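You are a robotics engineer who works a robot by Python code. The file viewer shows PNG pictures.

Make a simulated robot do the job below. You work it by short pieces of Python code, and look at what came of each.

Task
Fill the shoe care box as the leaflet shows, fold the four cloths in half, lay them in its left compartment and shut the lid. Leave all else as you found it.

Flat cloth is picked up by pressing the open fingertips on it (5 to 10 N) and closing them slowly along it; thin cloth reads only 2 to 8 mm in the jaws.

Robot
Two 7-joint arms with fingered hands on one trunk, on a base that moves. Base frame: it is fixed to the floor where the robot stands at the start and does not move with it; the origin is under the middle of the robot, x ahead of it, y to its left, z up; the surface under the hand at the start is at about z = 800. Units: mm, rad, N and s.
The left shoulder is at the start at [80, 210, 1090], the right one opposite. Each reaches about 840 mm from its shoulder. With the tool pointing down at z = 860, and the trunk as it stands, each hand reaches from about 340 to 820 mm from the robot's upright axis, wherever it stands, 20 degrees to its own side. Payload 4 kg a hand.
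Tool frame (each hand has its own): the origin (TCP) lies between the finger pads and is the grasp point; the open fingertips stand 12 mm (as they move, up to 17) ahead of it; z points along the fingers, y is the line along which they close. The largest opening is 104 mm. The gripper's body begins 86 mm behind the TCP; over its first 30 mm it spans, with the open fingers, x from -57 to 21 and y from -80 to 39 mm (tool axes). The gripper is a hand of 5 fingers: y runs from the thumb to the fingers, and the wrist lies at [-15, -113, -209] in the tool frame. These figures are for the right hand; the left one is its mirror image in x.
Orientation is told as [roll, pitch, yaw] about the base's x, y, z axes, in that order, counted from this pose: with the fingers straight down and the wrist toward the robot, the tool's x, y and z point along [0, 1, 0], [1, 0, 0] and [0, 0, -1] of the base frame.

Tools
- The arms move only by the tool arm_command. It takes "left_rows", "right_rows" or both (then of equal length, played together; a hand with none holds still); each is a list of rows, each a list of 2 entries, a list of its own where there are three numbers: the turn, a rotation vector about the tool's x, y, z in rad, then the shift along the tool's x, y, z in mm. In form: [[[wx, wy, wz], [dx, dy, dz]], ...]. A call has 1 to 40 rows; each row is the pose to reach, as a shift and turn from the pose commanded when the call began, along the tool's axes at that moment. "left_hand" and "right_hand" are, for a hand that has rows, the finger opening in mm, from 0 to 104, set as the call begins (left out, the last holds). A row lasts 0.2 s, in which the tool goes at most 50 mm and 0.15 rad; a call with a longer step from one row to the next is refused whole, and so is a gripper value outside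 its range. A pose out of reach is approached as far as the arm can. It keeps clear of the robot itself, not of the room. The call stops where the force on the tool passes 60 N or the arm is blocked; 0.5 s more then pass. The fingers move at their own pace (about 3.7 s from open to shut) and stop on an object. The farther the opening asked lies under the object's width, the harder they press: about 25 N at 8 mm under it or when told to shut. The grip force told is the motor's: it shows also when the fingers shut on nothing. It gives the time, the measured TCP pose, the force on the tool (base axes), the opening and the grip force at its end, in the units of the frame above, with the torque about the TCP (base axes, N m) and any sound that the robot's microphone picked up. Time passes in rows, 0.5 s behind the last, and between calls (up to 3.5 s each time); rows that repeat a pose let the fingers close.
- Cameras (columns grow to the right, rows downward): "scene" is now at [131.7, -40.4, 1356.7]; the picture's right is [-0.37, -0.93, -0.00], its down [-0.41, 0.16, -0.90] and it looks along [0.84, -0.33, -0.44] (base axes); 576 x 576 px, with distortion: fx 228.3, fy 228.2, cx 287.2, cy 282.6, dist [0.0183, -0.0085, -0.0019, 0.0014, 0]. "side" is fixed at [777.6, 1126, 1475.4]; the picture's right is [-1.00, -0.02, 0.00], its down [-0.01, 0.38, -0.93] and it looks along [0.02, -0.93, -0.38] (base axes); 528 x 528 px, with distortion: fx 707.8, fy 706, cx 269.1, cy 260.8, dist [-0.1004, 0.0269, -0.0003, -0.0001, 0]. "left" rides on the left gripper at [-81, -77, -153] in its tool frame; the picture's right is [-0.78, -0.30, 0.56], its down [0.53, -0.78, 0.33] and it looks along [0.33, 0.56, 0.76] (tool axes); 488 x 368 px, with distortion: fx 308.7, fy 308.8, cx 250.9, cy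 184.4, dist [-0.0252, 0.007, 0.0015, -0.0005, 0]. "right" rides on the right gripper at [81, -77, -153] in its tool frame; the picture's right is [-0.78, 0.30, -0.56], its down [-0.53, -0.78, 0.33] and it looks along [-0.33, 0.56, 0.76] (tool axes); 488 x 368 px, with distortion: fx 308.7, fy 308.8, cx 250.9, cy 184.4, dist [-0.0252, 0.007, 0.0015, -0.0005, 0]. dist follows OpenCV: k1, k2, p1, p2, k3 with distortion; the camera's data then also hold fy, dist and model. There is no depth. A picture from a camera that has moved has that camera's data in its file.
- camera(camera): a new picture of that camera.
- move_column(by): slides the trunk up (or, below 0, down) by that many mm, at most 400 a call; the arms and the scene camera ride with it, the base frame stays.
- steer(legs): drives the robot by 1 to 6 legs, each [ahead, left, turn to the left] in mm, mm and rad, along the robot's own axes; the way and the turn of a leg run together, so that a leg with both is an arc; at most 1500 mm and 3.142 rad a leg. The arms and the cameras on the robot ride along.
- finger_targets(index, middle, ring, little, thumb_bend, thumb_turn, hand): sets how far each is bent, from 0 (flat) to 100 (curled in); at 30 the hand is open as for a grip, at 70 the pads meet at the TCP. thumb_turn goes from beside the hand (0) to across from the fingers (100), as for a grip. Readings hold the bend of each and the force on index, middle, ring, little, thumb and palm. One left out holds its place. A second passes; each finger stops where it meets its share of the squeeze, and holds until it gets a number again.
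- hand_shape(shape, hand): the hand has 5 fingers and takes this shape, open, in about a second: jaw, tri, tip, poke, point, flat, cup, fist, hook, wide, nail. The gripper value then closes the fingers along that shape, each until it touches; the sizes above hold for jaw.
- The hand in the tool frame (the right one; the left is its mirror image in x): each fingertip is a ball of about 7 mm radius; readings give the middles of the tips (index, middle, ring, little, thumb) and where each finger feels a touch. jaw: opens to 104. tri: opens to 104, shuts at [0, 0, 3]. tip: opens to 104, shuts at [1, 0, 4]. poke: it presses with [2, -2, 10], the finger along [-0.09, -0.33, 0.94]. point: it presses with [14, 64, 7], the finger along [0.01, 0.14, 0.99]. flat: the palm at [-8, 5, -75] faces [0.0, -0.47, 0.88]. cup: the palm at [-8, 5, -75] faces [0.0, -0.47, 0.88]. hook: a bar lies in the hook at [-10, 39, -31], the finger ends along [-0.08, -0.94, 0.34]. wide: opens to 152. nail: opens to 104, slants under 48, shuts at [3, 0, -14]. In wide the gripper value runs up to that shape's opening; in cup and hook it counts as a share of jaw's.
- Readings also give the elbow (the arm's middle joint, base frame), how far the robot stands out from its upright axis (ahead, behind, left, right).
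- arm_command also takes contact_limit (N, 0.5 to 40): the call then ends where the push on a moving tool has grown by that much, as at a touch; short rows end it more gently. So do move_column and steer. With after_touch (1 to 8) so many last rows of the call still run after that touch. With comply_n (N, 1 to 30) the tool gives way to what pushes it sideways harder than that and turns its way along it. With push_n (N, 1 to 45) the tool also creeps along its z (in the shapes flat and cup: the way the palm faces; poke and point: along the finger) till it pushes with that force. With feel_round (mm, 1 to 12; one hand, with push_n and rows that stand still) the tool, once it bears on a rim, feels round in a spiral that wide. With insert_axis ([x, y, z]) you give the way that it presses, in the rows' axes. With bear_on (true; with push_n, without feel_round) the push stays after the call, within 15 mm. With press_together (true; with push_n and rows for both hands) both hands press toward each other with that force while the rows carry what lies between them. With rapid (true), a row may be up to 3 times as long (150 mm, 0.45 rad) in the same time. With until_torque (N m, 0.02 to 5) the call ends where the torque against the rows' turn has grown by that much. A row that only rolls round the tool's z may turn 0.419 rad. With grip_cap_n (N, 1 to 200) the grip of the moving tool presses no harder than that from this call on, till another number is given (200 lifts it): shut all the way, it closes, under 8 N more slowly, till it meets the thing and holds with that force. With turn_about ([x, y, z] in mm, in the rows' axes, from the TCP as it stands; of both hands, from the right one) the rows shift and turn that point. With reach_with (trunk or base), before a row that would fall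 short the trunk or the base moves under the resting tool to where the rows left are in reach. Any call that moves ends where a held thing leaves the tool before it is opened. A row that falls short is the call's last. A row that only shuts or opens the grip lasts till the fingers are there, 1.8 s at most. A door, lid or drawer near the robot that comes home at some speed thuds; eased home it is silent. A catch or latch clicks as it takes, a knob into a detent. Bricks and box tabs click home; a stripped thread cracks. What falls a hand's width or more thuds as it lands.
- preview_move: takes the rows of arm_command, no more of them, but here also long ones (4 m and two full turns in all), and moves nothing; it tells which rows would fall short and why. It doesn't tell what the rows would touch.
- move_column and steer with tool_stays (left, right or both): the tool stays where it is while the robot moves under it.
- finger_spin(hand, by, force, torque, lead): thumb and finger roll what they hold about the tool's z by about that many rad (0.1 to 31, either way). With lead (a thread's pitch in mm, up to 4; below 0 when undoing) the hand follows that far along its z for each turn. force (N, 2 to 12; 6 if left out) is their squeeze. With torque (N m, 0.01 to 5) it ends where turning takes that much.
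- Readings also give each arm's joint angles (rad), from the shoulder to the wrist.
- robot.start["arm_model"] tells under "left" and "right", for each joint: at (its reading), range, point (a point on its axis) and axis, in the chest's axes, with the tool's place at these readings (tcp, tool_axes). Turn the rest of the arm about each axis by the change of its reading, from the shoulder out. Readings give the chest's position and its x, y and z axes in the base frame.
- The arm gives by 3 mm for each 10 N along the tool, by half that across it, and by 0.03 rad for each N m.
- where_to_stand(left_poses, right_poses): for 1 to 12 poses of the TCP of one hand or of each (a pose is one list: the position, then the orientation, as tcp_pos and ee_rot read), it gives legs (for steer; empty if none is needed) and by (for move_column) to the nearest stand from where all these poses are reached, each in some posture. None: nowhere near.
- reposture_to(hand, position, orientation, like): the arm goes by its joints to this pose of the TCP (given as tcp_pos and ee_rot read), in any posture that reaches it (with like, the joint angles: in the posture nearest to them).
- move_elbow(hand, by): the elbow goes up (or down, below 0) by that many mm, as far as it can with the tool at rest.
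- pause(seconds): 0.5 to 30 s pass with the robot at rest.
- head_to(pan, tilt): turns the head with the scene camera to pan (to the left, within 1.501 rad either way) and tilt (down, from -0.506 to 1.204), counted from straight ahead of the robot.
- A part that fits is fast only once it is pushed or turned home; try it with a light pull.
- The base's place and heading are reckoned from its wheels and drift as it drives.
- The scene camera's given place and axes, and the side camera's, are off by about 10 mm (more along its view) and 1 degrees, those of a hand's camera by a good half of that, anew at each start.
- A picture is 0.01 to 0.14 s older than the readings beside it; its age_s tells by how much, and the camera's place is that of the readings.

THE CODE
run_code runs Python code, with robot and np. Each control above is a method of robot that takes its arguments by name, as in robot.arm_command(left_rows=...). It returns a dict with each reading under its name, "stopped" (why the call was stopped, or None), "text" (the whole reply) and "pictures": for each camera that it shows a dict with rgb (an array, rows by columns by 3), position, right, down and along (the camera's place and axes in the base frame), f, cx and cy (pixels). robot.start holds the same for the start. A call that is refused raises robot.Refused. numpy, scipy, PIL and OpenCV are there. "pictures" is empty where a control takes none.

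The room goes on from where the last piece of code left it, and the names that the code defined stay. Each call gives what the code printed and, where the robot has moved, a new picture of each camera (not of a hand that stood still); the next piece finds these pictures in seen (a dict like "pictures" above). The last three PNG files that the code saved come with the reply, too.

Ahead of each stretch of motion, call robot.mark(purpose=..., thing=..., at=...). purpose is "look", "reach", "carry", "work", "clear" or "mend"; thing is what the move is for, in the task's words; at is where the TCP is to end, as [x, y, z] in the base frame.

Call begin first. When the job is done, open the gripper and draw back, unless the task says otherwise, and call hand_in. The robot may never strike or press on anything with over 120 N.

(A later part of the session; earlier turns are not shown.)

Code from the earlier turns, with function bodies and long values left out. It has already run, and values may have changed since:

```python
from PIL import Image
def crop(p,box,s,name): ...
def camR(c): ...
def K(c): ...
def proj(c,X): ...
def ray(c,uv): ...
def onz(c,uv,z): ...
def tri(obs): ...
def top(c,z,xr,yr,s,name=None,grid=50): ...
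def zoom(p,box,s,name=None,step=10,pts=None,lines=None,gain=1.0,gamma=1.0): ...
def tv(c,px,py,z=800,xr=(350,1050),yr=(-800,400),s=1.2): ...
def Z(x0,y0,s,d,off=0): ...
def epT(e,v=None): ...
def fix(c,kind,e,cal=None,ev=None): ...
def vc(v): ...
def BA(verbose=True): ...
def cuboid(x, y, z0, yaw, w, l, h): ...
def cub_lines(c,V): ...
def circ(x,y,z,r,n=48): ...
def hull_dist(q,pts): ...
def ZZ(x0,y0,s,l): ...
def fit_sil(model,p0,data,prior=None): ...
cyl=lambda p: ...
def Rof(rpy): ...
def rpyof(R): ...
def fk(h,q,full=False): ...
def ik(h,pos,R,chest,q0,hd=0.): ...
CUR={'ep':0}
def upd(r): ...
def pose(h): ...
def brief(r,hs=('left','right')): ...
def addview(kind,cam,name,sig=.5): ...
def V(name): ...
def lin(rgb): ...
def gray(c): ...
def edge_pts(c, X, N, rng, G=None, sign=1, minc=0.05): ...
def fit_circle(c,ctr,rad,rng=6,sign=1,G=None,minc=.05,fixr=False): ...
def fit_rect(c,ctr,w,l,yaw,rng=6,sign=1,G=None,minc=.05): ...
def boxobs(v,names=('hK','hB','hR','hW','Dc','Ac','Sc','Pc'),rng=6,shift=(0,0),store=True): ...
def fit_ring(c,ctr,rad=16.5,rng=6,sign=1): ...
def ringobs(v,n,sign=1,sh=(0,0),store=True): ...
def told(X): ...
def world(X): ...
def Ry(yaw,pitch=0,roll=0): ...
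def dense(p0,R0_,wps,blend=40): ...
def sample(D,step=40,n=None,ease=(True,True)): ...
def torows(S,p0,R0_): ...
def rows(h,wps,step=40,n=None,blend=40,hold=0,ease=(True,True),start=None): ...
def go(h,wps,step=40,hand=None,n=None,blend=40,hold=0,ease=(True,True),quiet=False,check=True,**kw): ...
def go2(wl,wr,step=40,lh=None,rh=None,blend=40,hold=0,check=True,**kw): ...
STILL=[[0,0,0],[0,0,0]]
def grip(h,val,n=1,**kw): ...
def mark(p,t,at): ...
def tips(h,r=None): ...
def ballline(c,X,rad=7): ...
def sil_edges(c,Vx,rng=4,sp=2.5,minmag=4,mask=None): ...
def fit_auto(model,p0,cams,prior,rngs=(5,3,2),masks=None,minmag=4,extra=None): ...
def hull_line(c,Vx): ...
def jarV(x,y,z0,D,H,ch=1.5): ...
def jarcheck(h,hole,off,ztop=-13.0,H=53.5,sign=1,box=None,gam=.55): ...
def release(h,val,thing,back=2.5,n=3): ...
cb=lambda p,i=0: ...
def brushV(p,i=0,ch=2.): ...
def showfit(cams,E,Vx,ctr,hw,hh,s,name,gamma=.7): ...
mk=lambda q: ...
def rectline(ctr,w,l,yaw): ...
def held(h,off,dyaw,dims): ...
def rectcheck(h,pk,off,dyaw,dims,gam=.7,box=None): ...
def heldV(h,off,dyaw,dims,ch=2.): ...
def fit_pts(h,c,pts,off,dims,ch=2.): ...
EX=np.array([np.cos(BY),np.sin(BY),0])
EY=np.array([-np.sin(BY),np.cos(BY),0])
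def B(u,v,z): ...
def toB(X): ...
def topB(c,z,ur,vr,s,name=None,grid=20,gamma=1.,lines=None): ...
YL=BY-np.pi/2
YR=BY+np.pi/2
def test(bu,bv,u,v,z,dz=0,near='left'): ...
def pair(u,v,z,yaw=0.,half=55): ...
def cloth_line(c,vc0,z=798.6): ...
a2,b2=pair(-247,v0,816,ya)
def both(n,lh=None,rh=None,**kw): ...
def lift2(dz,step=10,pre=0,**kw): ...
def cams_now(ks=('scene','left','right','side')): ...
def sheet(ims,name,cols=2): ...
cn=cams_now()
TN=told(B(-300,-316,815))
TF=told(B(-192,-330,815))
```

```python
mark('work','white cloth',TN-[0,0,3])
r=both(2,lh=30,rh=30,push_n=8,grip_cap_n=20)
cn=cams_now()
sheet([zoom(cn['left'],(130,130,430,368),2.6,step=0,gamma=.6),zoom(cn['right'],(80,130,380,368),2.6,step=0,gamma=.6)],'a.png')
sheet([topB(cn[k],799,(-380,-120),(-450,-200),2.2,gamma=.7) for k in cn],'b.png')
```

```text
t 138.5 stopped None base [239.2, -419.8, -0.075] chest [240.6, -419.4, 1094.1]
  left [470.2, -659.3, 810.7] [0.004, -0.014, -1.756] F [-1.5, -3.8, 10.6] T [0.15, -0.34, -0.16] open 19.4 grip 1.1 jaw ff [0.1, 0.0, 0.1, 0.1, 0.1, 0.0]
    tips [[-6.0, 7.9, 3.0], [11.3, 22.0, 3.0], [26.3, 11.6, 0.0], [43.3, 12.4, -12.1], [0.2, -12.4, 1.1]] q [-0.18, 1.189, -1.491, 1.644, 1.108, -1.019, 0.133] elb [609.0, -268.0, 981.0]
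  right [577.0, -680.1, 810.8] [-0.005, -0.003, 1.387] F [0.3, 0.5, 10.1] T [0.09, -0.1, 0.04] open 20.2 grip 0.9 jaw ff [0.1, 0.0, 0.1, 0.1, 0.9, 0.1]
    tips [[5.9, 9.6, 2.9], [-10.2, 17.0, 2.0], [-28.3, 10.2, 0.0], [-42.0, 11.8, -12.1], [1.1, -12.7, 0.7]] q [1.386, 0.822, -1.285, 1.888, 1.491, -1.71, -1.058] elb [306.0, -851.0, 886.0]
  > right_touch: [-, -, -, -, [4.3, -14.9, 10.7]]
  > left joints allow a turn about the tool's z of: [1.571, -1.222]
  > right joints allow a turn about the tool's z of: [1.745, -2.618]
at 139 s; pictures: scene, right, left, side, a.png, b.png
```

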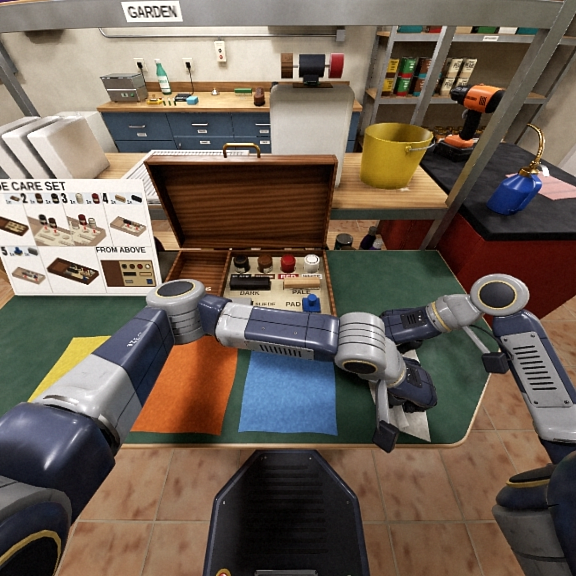

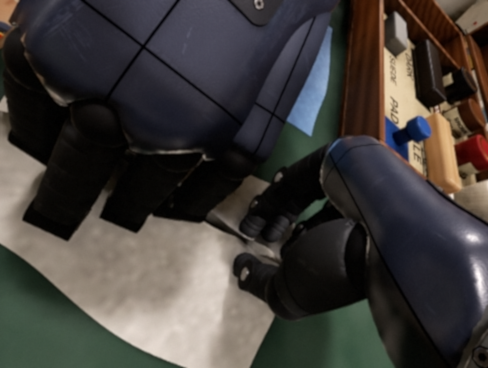

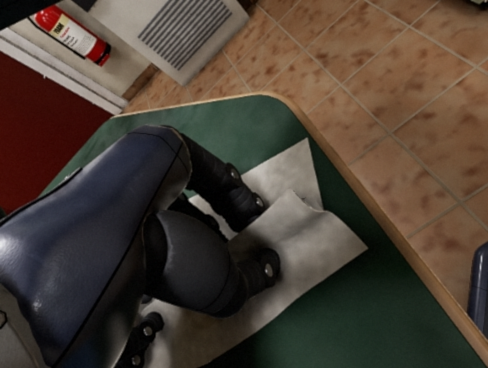

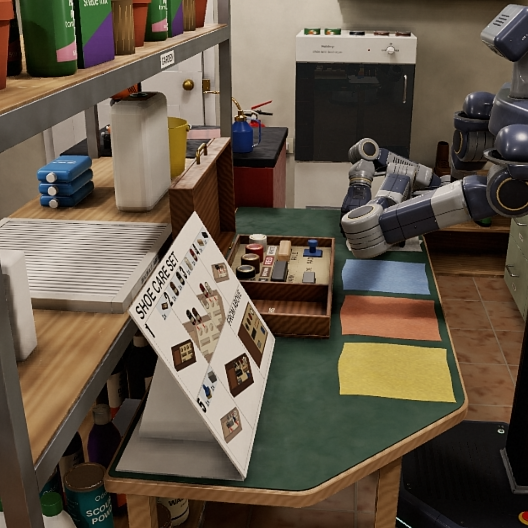

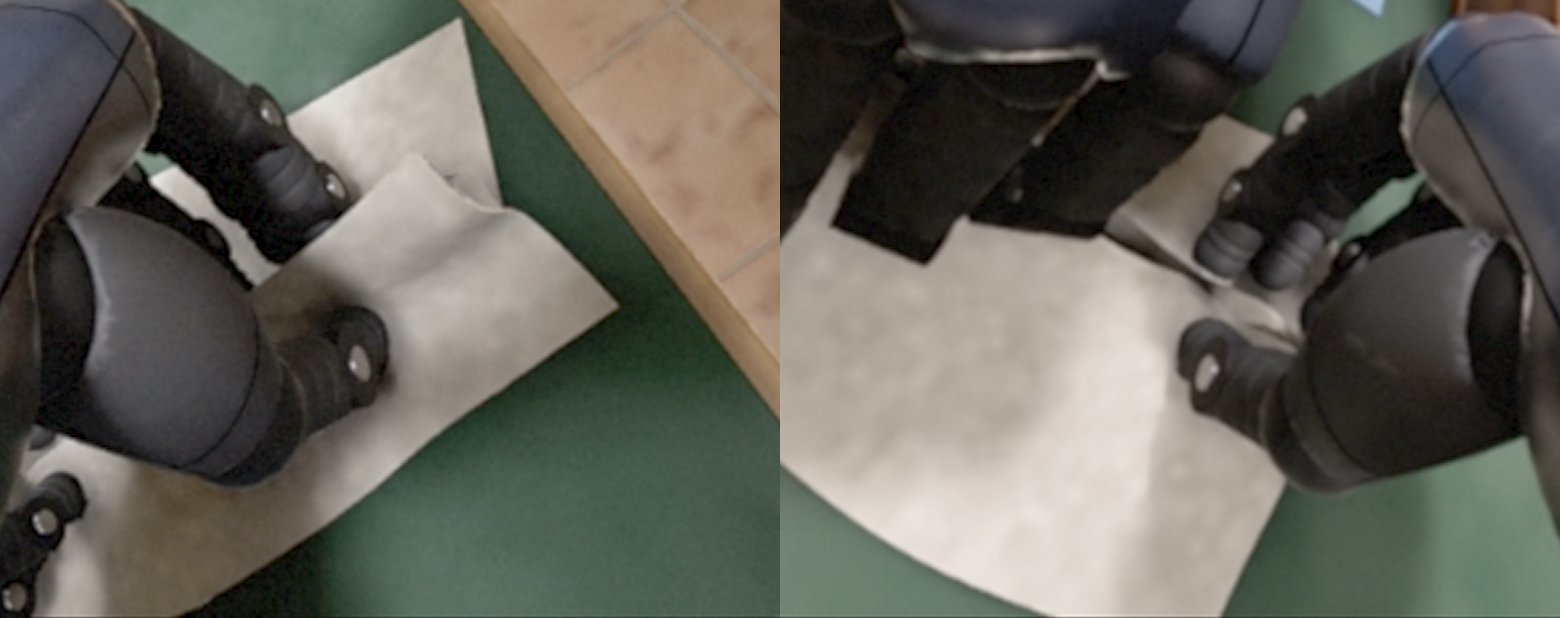

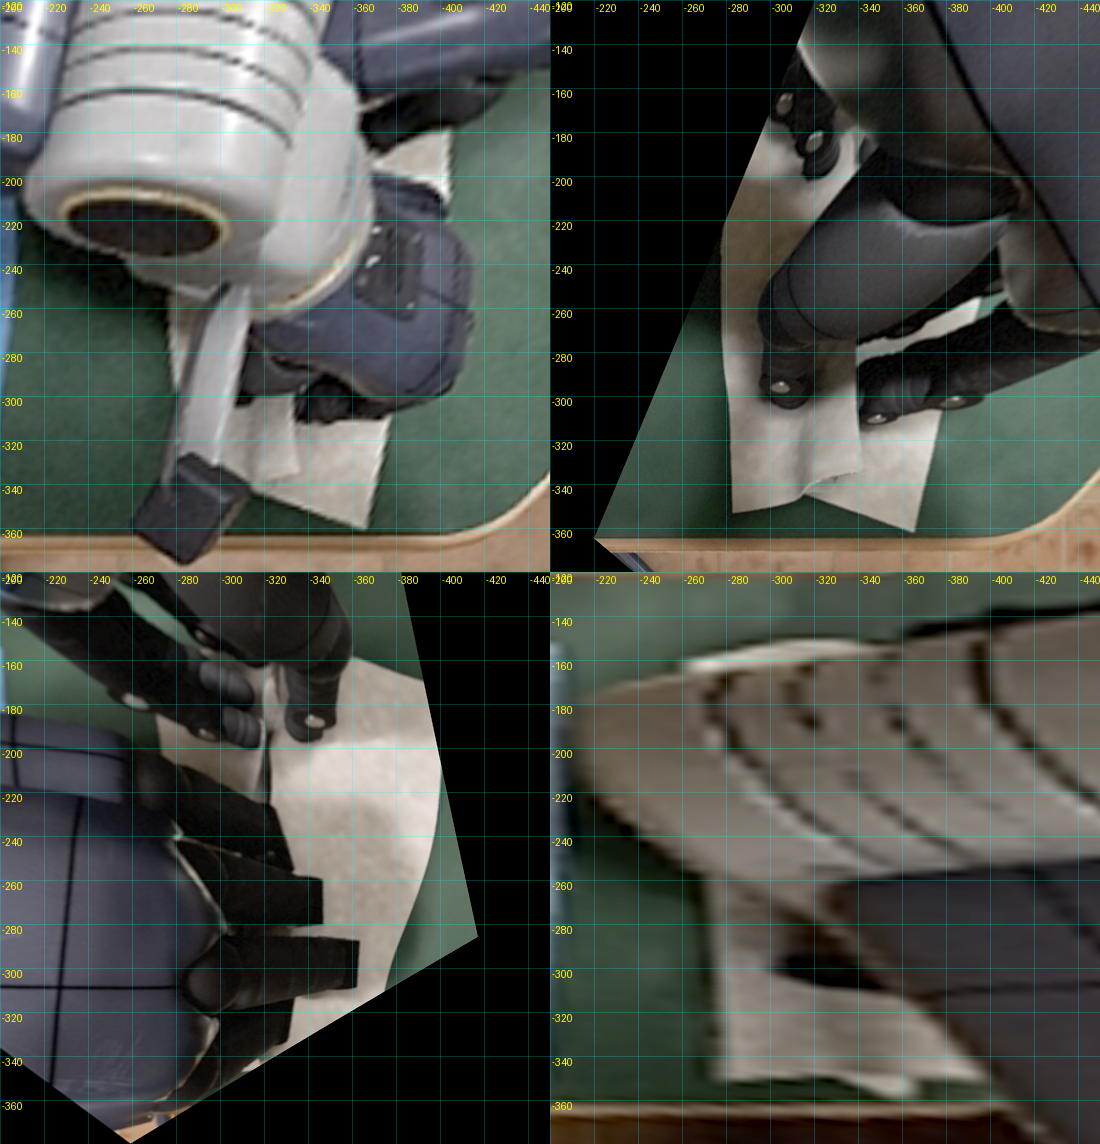

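```python
r=both(2,lh=0,rh=0,push_n=5,grip_cap_n=20)
if r['stopped'] is None:
    mark('work','white cloth',TN+[0,0,32])
    r=lift2(35,step=8)
cn=cams_now()
sheet([zoom(cn['left'],(130,130,430,368),2.6,step=0,gamma=.6),zoom(cn['right'],(80,130,380,368),2.6,step=0,gamma=.6)],'a.png')
zoom(cn['side'],(330,200,440,270),8,'c.png',step=0,gamma=.8)
```

```text
t 139.8 stopped None base [239.3, -419.7, -0.075] chest [241.5, -419.5, 1094.0]
  left [472.2, -658.2, 811.5] [0.002, -0.007, -1.752] F [-0.5, 0.6, 4.9] T [-0.05, -0.21, -0.12] open 9.6 grip 20.3 jaw ff [0.1, 0.0, 0.0, 0.1, 0.0, 0.1]
    tips [[-7.2, 6.7, 3.8], [11.5, 11.9, 1.9], [26.1, 7.0, -0.2], [43.3, 7.3, -12.0], [1.2, -5.3, -1.4]] q [-0.18, 1.194, -1.487, 1.644, 1.114, -1.028, 0.131] elb [610.0, -268.0, 982.0]
  right [577.8, -679.6, 811.4] [-0.003, -0.003, 1.387] F [2.0, 1.5, 7.7] T [0.12, -0.09, 0.06] open 9.6 grip 20.0 jaw ff [0.1, 0.0, 0.0, 0.0, 0.0, 0.0]
    tips [[7.2, 7.4, 3.4], [-9.9, 12.2, 2.8], [-28.7, 7.2, 0.3], [-42.6, 9.2, -12.5], [1.7, -5.9, -0.1]] q [1.382, 0.824, -1.281, 1.89, 1.492, -1.71, -1.054] elb [307.0, -851.1, 886.0]
  > left joints allow a turn about the tool's z of: [1.571, -1.222]
  > right joints allow a turn about the tool's z of: [1.745, -2.618]
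t 141.7 stopped None base [239.2, -419.8, -0.075] chest [241.5, -420.2, 1093.9]
  left [472.0, -657.3, 844.1] [0.002, -0.002, -1.756] F [3.1, -2.3, -2.0] T [0.19, -0.06, -0.29] open 0.0 grip 19.8 jaw ff [0.0, 0.1, 0.0, 0.0, 0.0, 0.0]
    tips [[-6.2, 1.9, 4.3], [11.8, 10.1, 4.1], [28.8, 2.2, 1.5], [42.6, 2.2, -12.8], [5.3, -3.6, 0.7]] q [-0.19, 1.25, -1.422, 1.667, 1.169, -1.1, 0.143] elb [615.0, -272.0, 997.0]
  right [576.5, -680.6, 843.9] [0.0, 0.002, 1.389] F [-5.1, -0.1, 1.3] T [0.19, -0.18, -0.17] open 0.2 grip 19.9 jaw ff [0.0, 0.1, 0.0, 0.0, 0.0, 0.1]
    tips [[3.5, 8.0, 4.7], [-10.8, 6.7, 3.0], [-28.0, 0.8, 1.1], [-42.4, 2.3, -11.6], [-0.1, -6.0, 2.6]] q [1.33, 0.894, -1.194, 1.915, 1.571, -1.754, -0.969] elb [321.0, -863.0, 900.0]
  > left joints allow a turn about the tool's z of: [1.571, -1.047]
  > right joints allow a turn about the tool's z of: [1.745, -2.618]
at 142 s; pictures: scene, right, left, side, a.png, c.png
```

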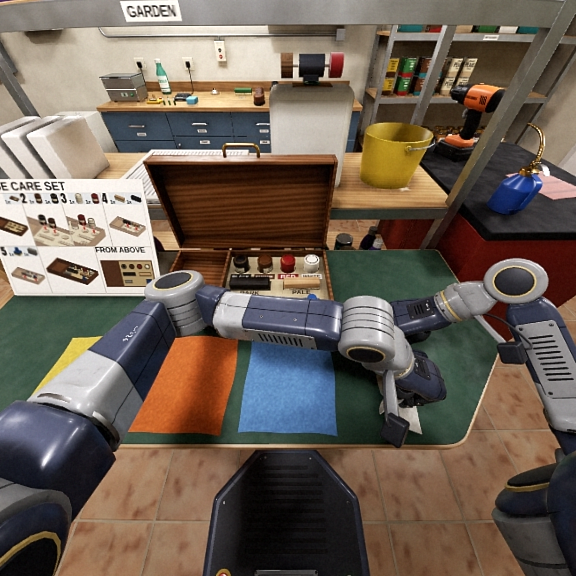

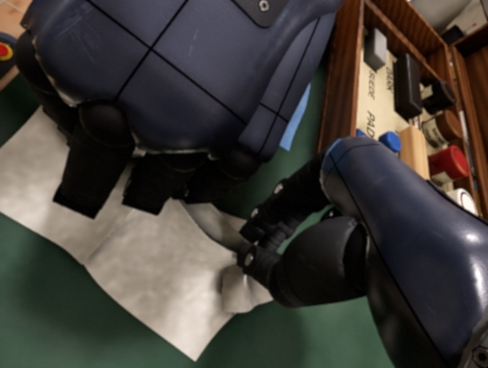

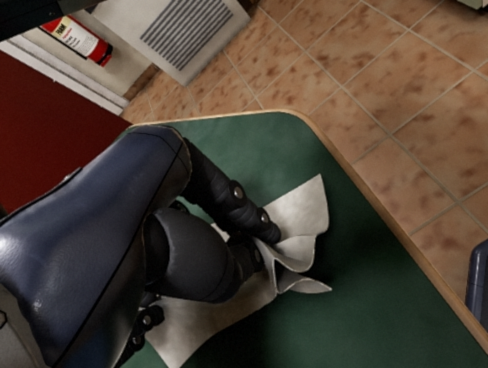

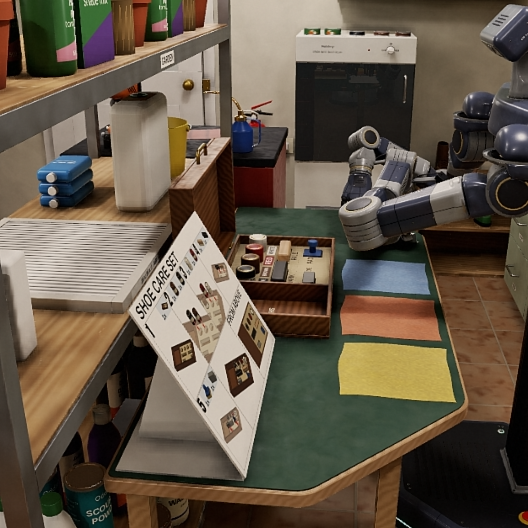

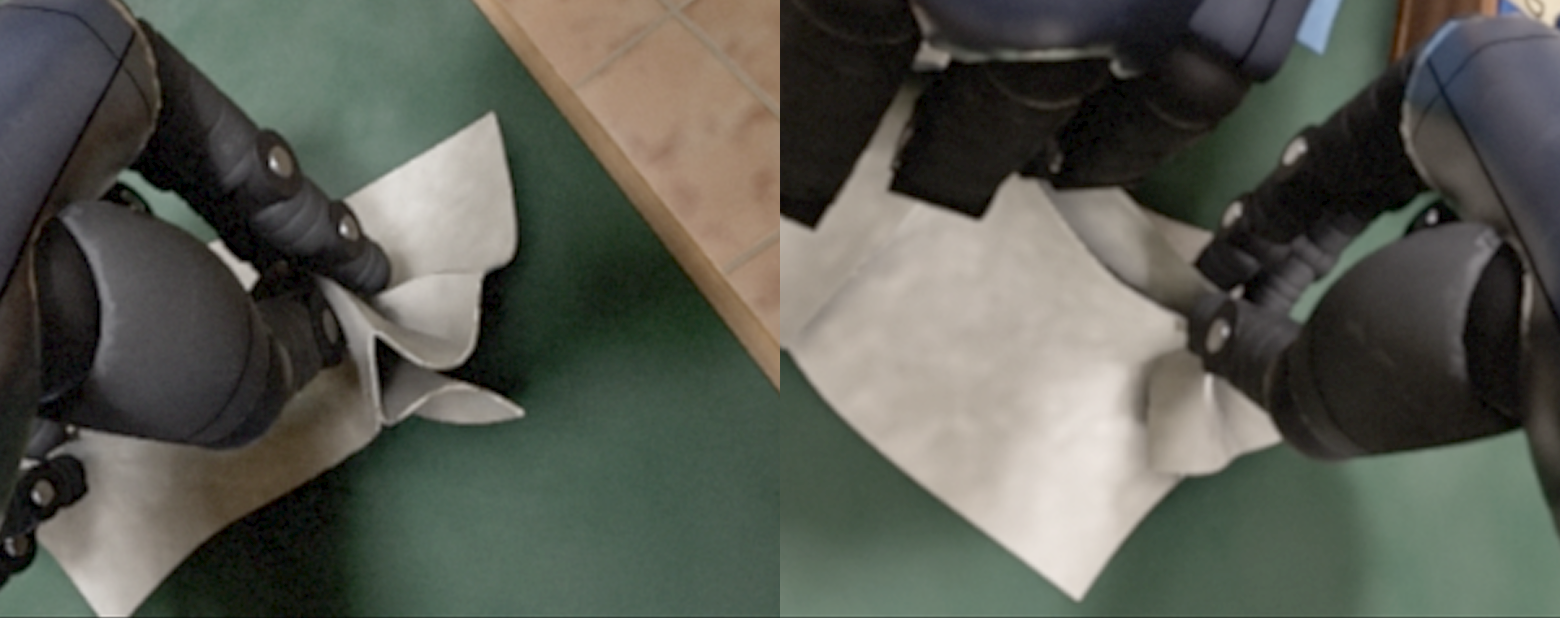

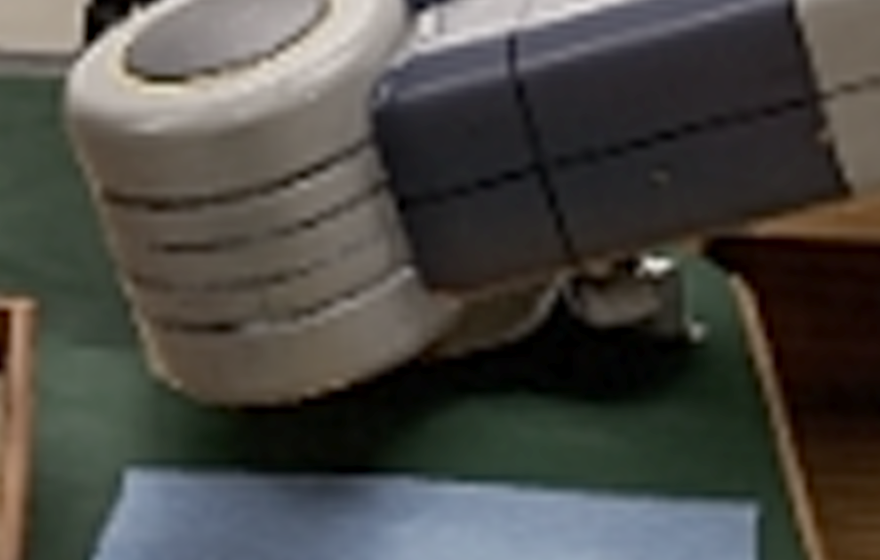

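```python
pl,Rl=pose('left'); pr,Rr=pose('right'); d=(pr-pl)/np.linalg.norm(pr-pl)
mark('work','white cloth',pl+[0,0,85])
r=go2([(pl+[0,0,85]+1.5*d,Rl)],[(pr+[0,0,85]-1.5*d,Rr)],step=16)
cn=cams_now()
sheet([zoom(cn['left'],(130,130,430,368),2.6,step=0,gamma=.6),zoom(cn['right'],(60,130,360,368),2.6,step=0,gamma=.6)],'a.png')
zoom(cn['side'],(330,160,450,270),8,'c.png',step=0,gamma=.7)
zoom(cn['scene'],(340,320,490,460),6,'b.png',step=0,gamma=.7)
```

```text
rows 8
t 143.7 stopped None base [239.2, -419.8, -0.075] chest [241.5, -420.3, 1093.8]
  left [472.2, -657.9, 929.0] [0.0, -0.003, -1.756] F [1.1, -0.6, -0.9] T [-0.03, -0.11, -0.19] open 0.0 grip 20.0 jaw ff [0.1, 0.0, 0.0, 0.0, 0.0, 0.0]
    tips [[-6.2, 1.9, 4.3], [11.8, 10.1, 4.1], [27.9, 1.3, 0.5], [43.1, 2.0, -13.0], [5.3, -3.6, 0.7]] q [-0.227, 1.424, -1.267, 1.663, 1.335, -1.243, 0.171] elb [624.0, -287.0, 1044.0]
  right [575.2, -680.4, 929.0] [-0.002, 0.002, 1.389] F [-0.2, 0.0, 0.9] T [0.15, 0.15, 0.14] open 0.0 grip 19.9 jaw ff [0.0, 0.1, 0.1, 0.0, 0.0, 0.1]
    tips [[3.5, 8.0, 4.7], [-10.8, 6.7, 3.0], [-28.0, 0.8, 1.1], [-43.0, 1.4, -11.9], [-0.1, -6.0, 2.6]] q [1.269, 1.18, -1.066, 1.918, 1.855, -1.737, -0.794] elb [345.0, -905.0, 971.0]
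  > left joints allow a turn about the tool's z of: [1.571, -1.047]
  > right joints allow a turn about the tool's z of: [1.745, -1.571]
at 144 s; pictures: scene, right, left, side, a.png, c.png, b.png
```

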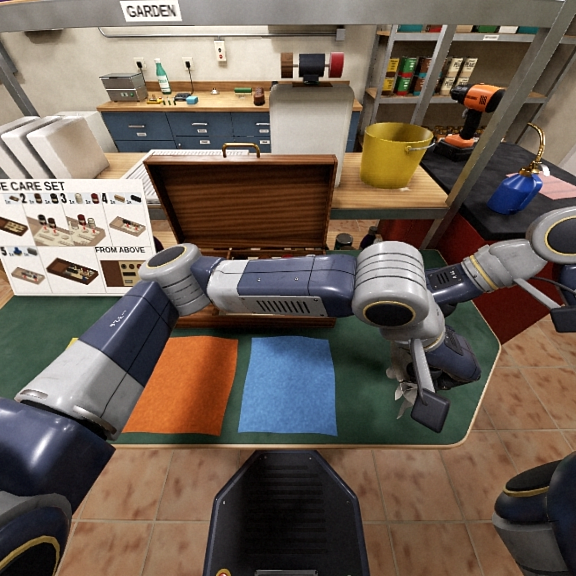

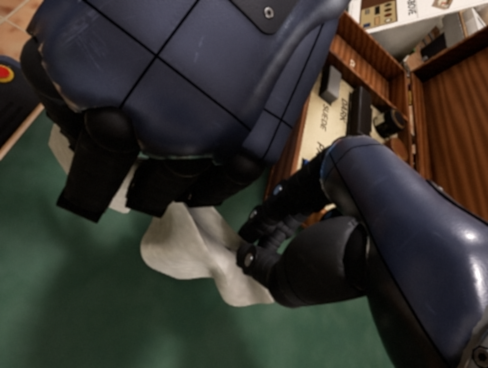

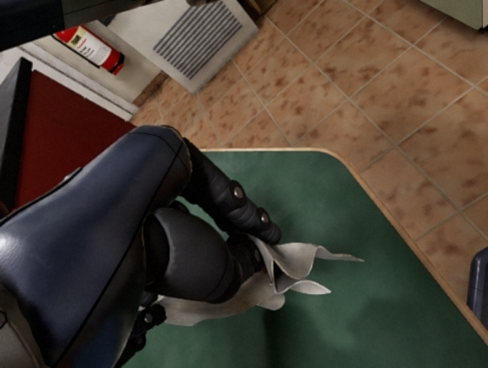

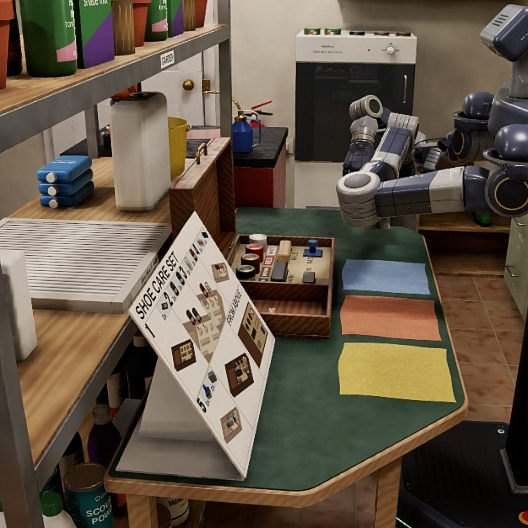

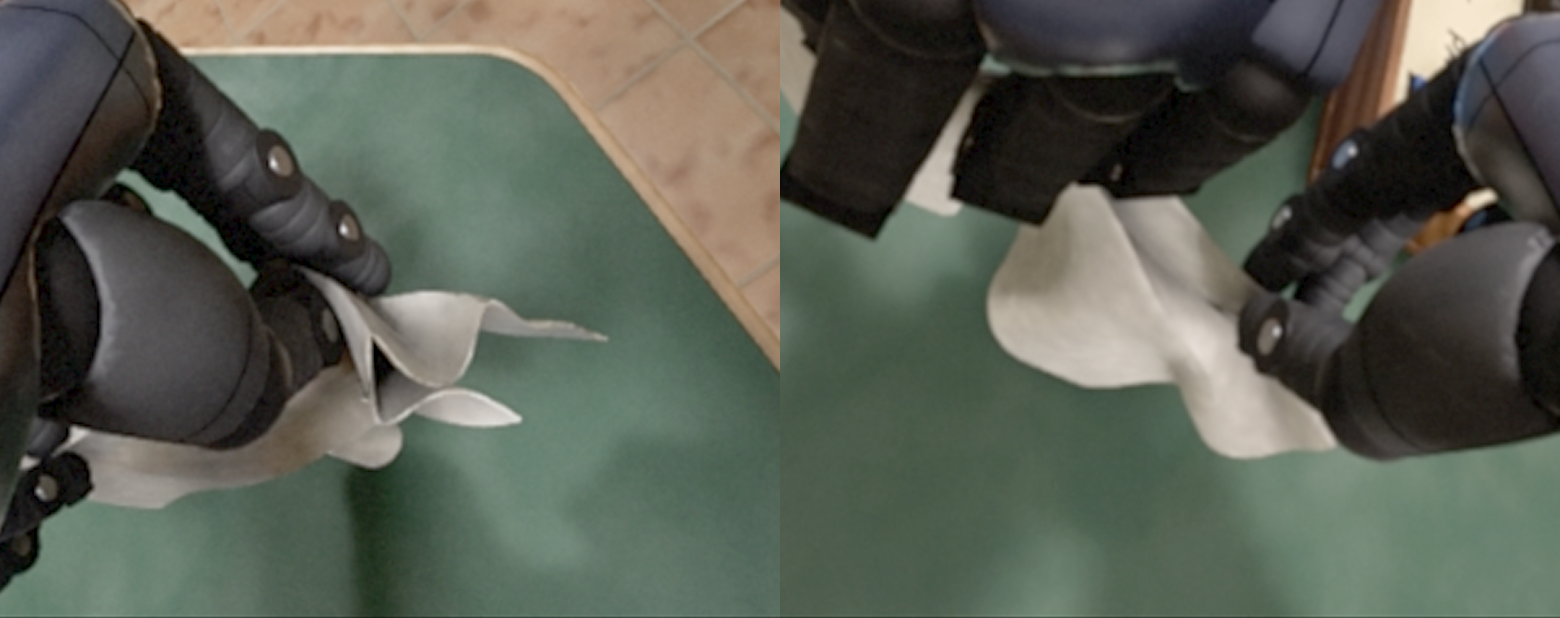

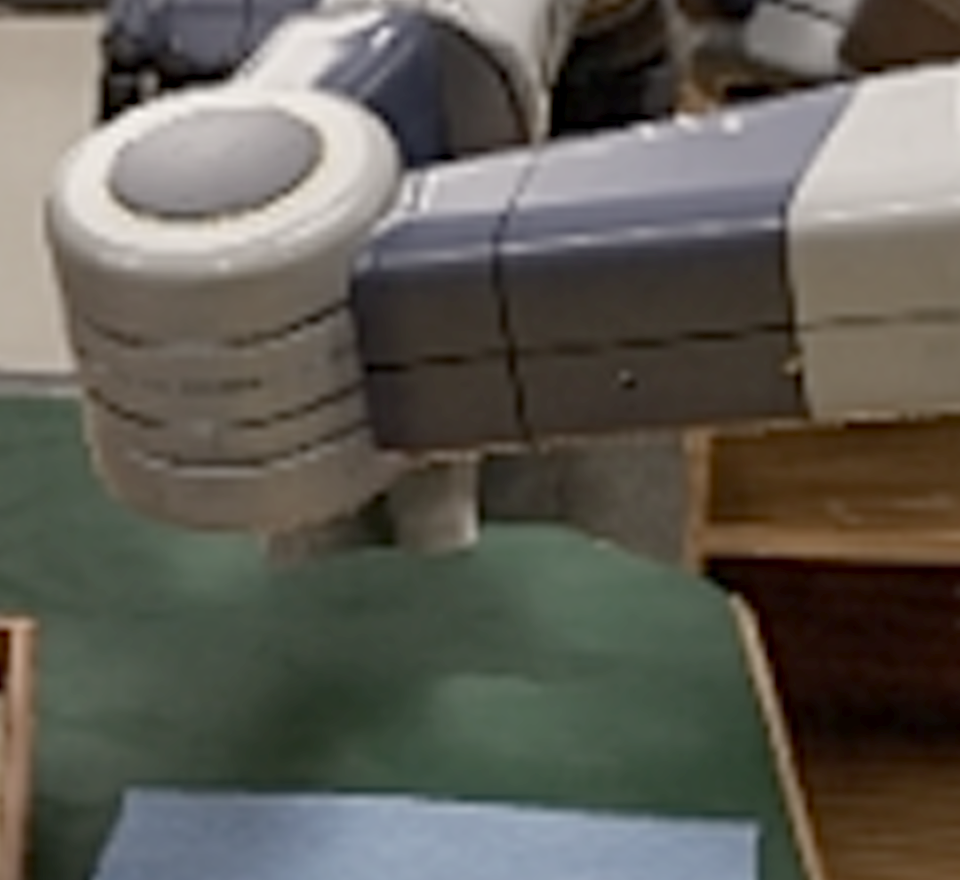

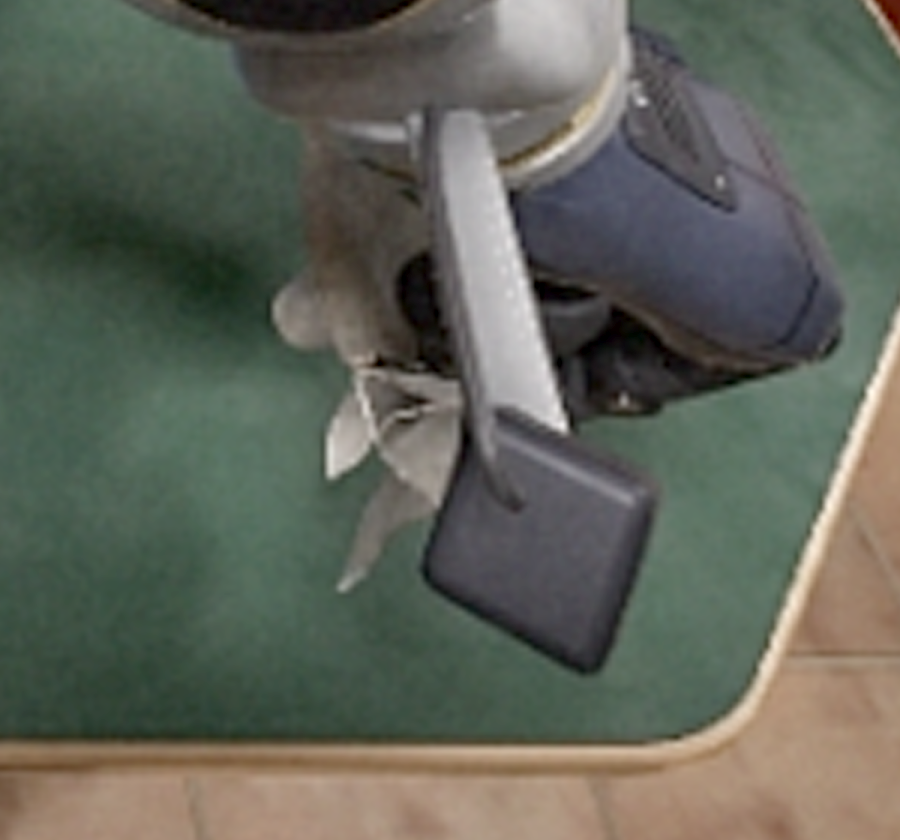

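```python
for nm,a,b in (('left flap',(520,418),(330,480)),('right flap',(607,338),(343,592)),('apex',(372,340),(410,415)),('bulge',(385,462),(295,345))):
    X,e=tri([(cn['left'],ZZ(130,130,2.6,[a])[0]),(cn['scene'],ZZ(340,320,6,[b])[0])]); print(nm,toB(X),e)
print(toB(world(pose('left')[0])),toB(world(pose('right')[0])))
cs=cn['side']
for px in ((270,560),(400,548),(475,545)):
    d=ray(cs,ZZ(330,160,8,[px])[0]); t=(B(-247,-315,0)[1]-cs['position'][1])/d[1]; print(toB(cs['position']+t*d))
```

```text
left flap [-319.8 -274.4  913.5] [array([-1. ,  0.3]), array([-0. ,  0.4])]
right flap [-335.2 -293.   857.9] [array([-0.7,  0.7]), array([0.2, 0.5])]
apex [-305.7 -297.6  927.8] [array([4.9, 3.4]), array([ 1.8, -1.1])]
bulge [-273.1 -289.9  882.6] [array([1.2, 0.4]), array([ 0.3, -0.4])]
[-298.4 -316.2  929. ] [-193.9 -330.   929. ]
[-197.7 -310.9  839.3]
[-240.5 -314.5  844. ]
[-265.3 -316.5  845.3]
at 144 s; pictures: none, as the robot has not moved
```

```python
pl,Rl=pose('left'); pr,Rr=pose('right')
def mv(p,dv,z,du=0): q=p+dv*EY+du*EX; q[2]=z; return q
path=[(35,893,15),(-5,858,30),(-45,828,20),(-68,819,0)]
mark('mend','white cloth',mv(pl,-68,819))
r=go2([(mv(pl,a,b),Rl,c) for a,b,c in path],[(mv(pr,a,b),Rr,c) for a,b,c in path],step=16)
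cn=cams_now()
sheet([topB(cn[k],802,(-380,-120),(-480,-230),2.4,gamma=.7) for k in cn],'a.png')
```

```text
rows 14
t 147.6 stopped None base [239.2, -419.8, -0.075] chest [241.3, -420.6, 1094.0]
  left [467.6, -725.5, 818.8] [0.002, -0.002, -1.756] F [1.3, -0.4, 1.0] T [0.19, -0.13, -0.14] open 0.0 grip 19.8 jaw ff [0.0, 0.1, 0.1, 0.0, 0.0, 0.2]
    tips [[-6.2, 1.9, 4.3], [11.8, 10.1, 4.1], [27.9, 1.3, 0.5], [43.1, 2.0, -13.0], [5.3, -3.6, 0.7]] q [-0.407, 1.253, -1.421, 1.384, 1.173, -1.005, 0.089] elb [596.0, -331.0, 998.0]
  right [569.7, -748.1, 819.0] [0.0, -0.002, 1.388] F [-3.5, 1.2, 2.2] T [-0.09, -0.21, -0.14] open 0.0 grip 20.3 jaw ff [0.0, 0.0, 0.0, 0.0, 0.0, 0.1]
    tips [[3.5, 8.0, 4.7], [-10.8, 6.7, 3.0], [-28.0, 0.8, 1.1], [-43.0, 1.4, -11.9], [-0.1, -6.0, 2.6]] q [1.491, 0.963, -1.285, 1.765, 1.634, -1.737, -1.222] elb [283.0, -877.0, 918.0]
  > left joints allow a turn about the tool's z of: [1.571, -0.873]
  > right joints allow a turn about the tool's z of: [1.745, -2.443]
at 148 s; pictures: scene, right, left, side, a.png
```

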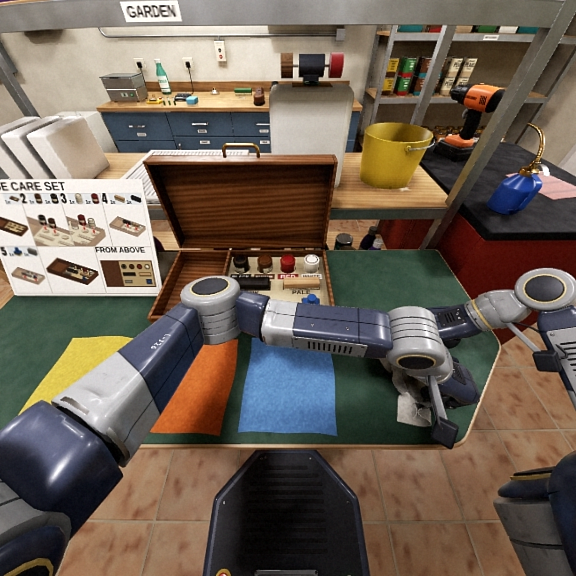

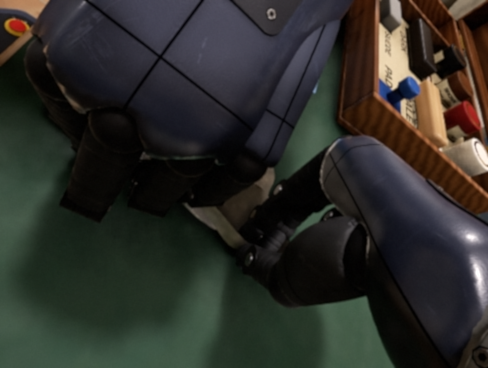

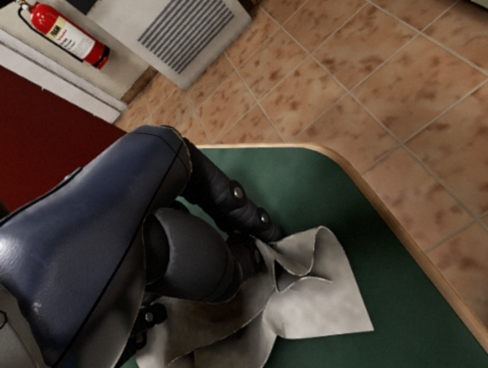

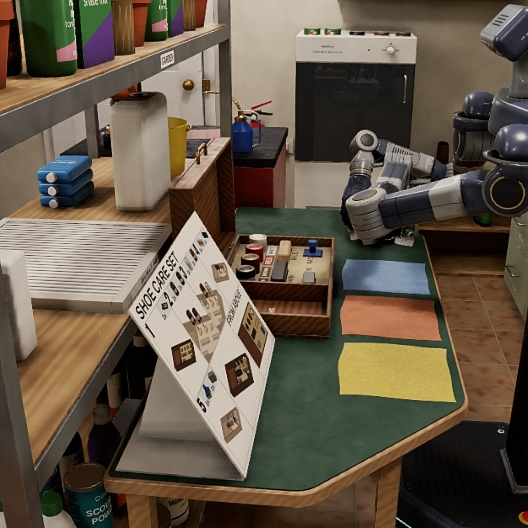

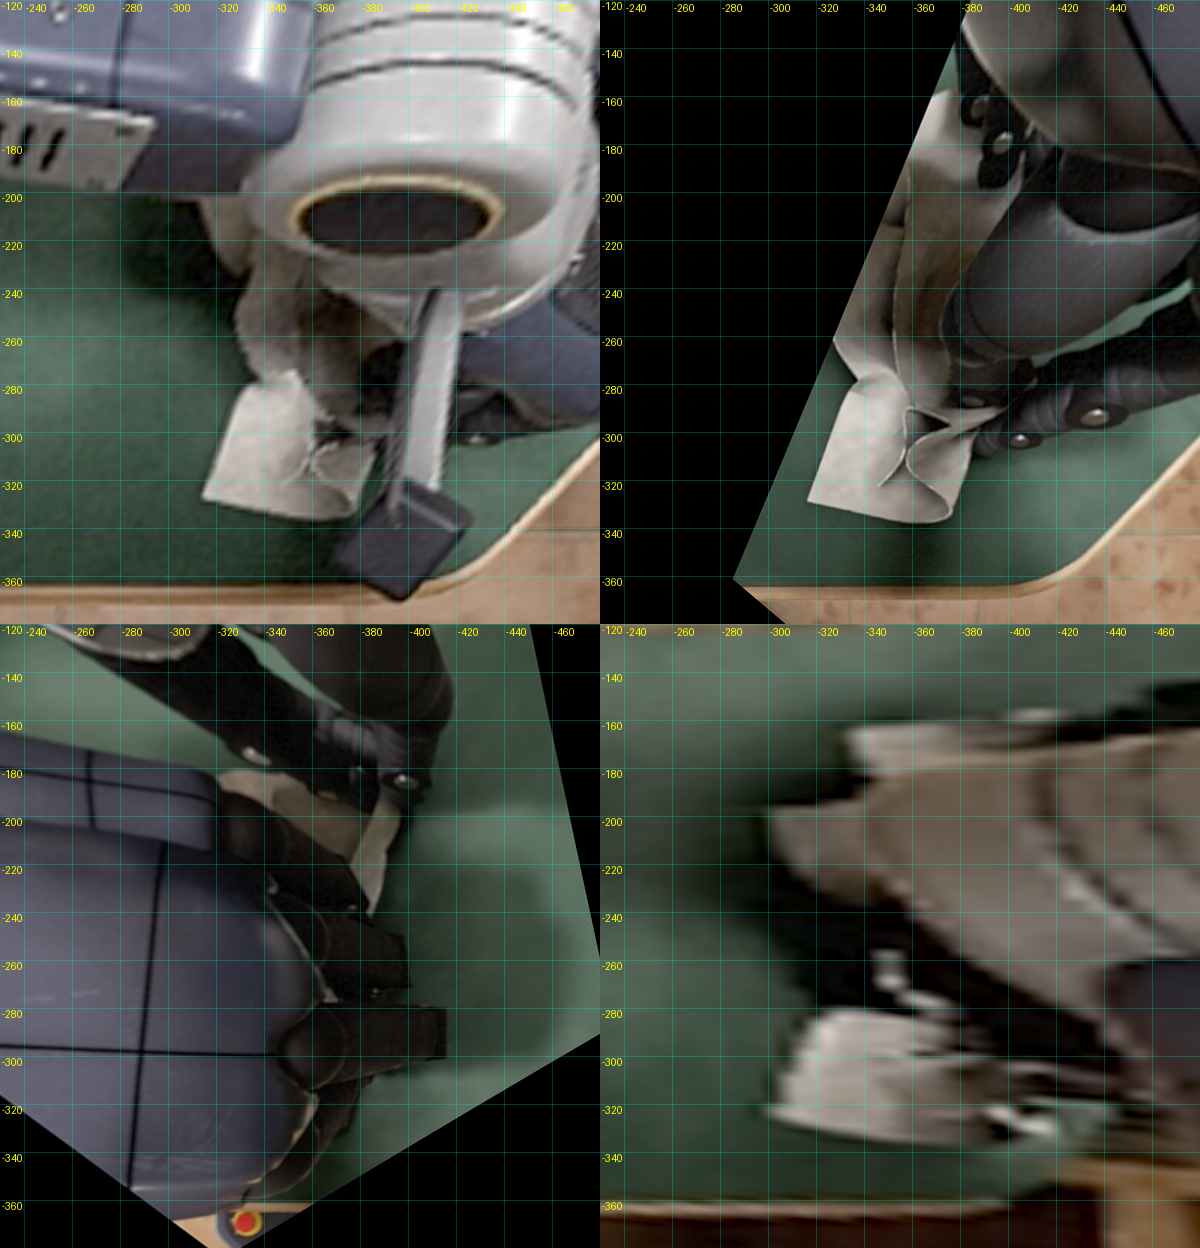

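```python
pl,Rl=pose('left'); pr,Rr=pose('right')
mark('mend','white cloth',mv(pl,32,813))
r=go2([(mv(pl,0,814.5),Rl)],[(mv(pr,0,814.5),Rr)],step=8)
pl,Rl=pose('left'); pr,Rr=pose('right'); n=11
rl=[[[0,0,0],(Rl.T@(EY*31*(i+1)/n)).round(2).tolist()] for i in range(n)]; rr=[[[0,0,0],(Rr.T@(EY*31*(i+1)/n)).round(2).tolist()] for i in range(n)]
r=upd(robot.arm_command(left_rows=rl,right_rows=rr,left_hand=62,right_hand=62,push_n=4)); brief(r)
cn=cams_now()
sheet([topB(cn[k],802,(-380,-120),(-480,-230),2.4,gamma=.7) for k in cn],'a.png')
```

```text
rows 2
t 148.3 stopped None base [239.2, -419.8, -0.075] chest [241.3, -420.4, 1094.0]
  left [467.0, -725.4, 814.8] [0.002, -0.003, -1.756] F [2.3, -1.8, 0.4] T [0.23, -0.09, -0.16] open 0.0 grip 20.1 jaw ff [0.1, 0.0, 0.1, 0.0, 0.1, 0.0]
    tips [[-6.2, 1.9, 4.3], [11.8, 10.1, 4.1], [27.9, 1.3, 0.5], [43.1, 2.0, -13.0], [5.3, -3.6, 0.7]] q [-0.407, 1.244, -1.424, 1.382, 1.166, -0.998, 0.087] elb [596.0, -330.0, 995.0]
  right [569.1, -748.0, 815.2] [-0.002, -0.002, 1.389] F [-1.5, 1.2, 5.9] T [-0.1, -0.07, 0.01] open 0.0 grip 20.0 jaw ff [0.0, 0.1, 0.0, 0.0, 0.1, 0.0]
    tips [[3.5, 8.0, 4.7], [-10.8, 6.7, 3.0], [-28.0, 0.8, 1.1], [-43.0, 1.4, -11.9], [-0.1, -6.0, 2.6]] q [1.497, 0.953, -1.293, 1.765, 1.623, -1.733, -1.232] elb [281.0, -876.0, 916.0]
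  > left joints allow a turn about the tool's z of: [1.571, -0.873]
  > right joints allow a turn about the tool's z of: [1.745, -2.443]
t 151.0 stopped None base [239.2, -419.8, -0.075] chest [241.0, -420.5, 1094.0]
  left [468.9, -695.3, 811.3] [0.002, -0.005, -1.756] F [-1.2, -3.5, 3.3] T [0.05, -0.34, -0.14] open 61.2 grip 0.1 jaw ff [0.0, 1.3, 0.0, 0.0, 1.8, 0.1]
    tips [[-6.2, 38.7, 4.0], [11.4, 38.5, 4.2], [28.5, 39.4, 0.0], [42.4, 41.2, -12.2], [-0.1, -38.5, 2.5]] q [-0.304, 1.21, -1.447, 1.504, 1.129, -1.014, 0.11] elb [603.0, -302.0, 986.0]
  right [572.5, -717.1, 812.9] [-0.003, -0.002, 1.388] F [1.2, -2.4, 6.3] T [0.11, -0.04, 0.21] open 62.4 grip 0.1 jaw ff [0.0, 0.0, 0.1, 0.0, 0.1, 0.1]
    tips [[6.4, 36.9, 4.0], [-10.5, 36.9, 4.3], [-26.7, 38.2, -0.2], [-43.0, 40.2, -12.5], [0.2, -38.5, 3.2]] q [1.461, 0.918, -1.314, 1.827, 1.585, -1.698, -1.148] elb [290.0, -870.0, 908.0]
  > left_touch: [-, [8.0, 38.6, 11.4], -, -, [-4.4, -41.6, 12.1]]
  > left joints allow a turn about the tool's z of: [1.396, -1.047]
  > right joints allow a turn about the tool's z of: [1.745, -2.443]
at 151 s; pictures: scene, right, left, side, a.png
```

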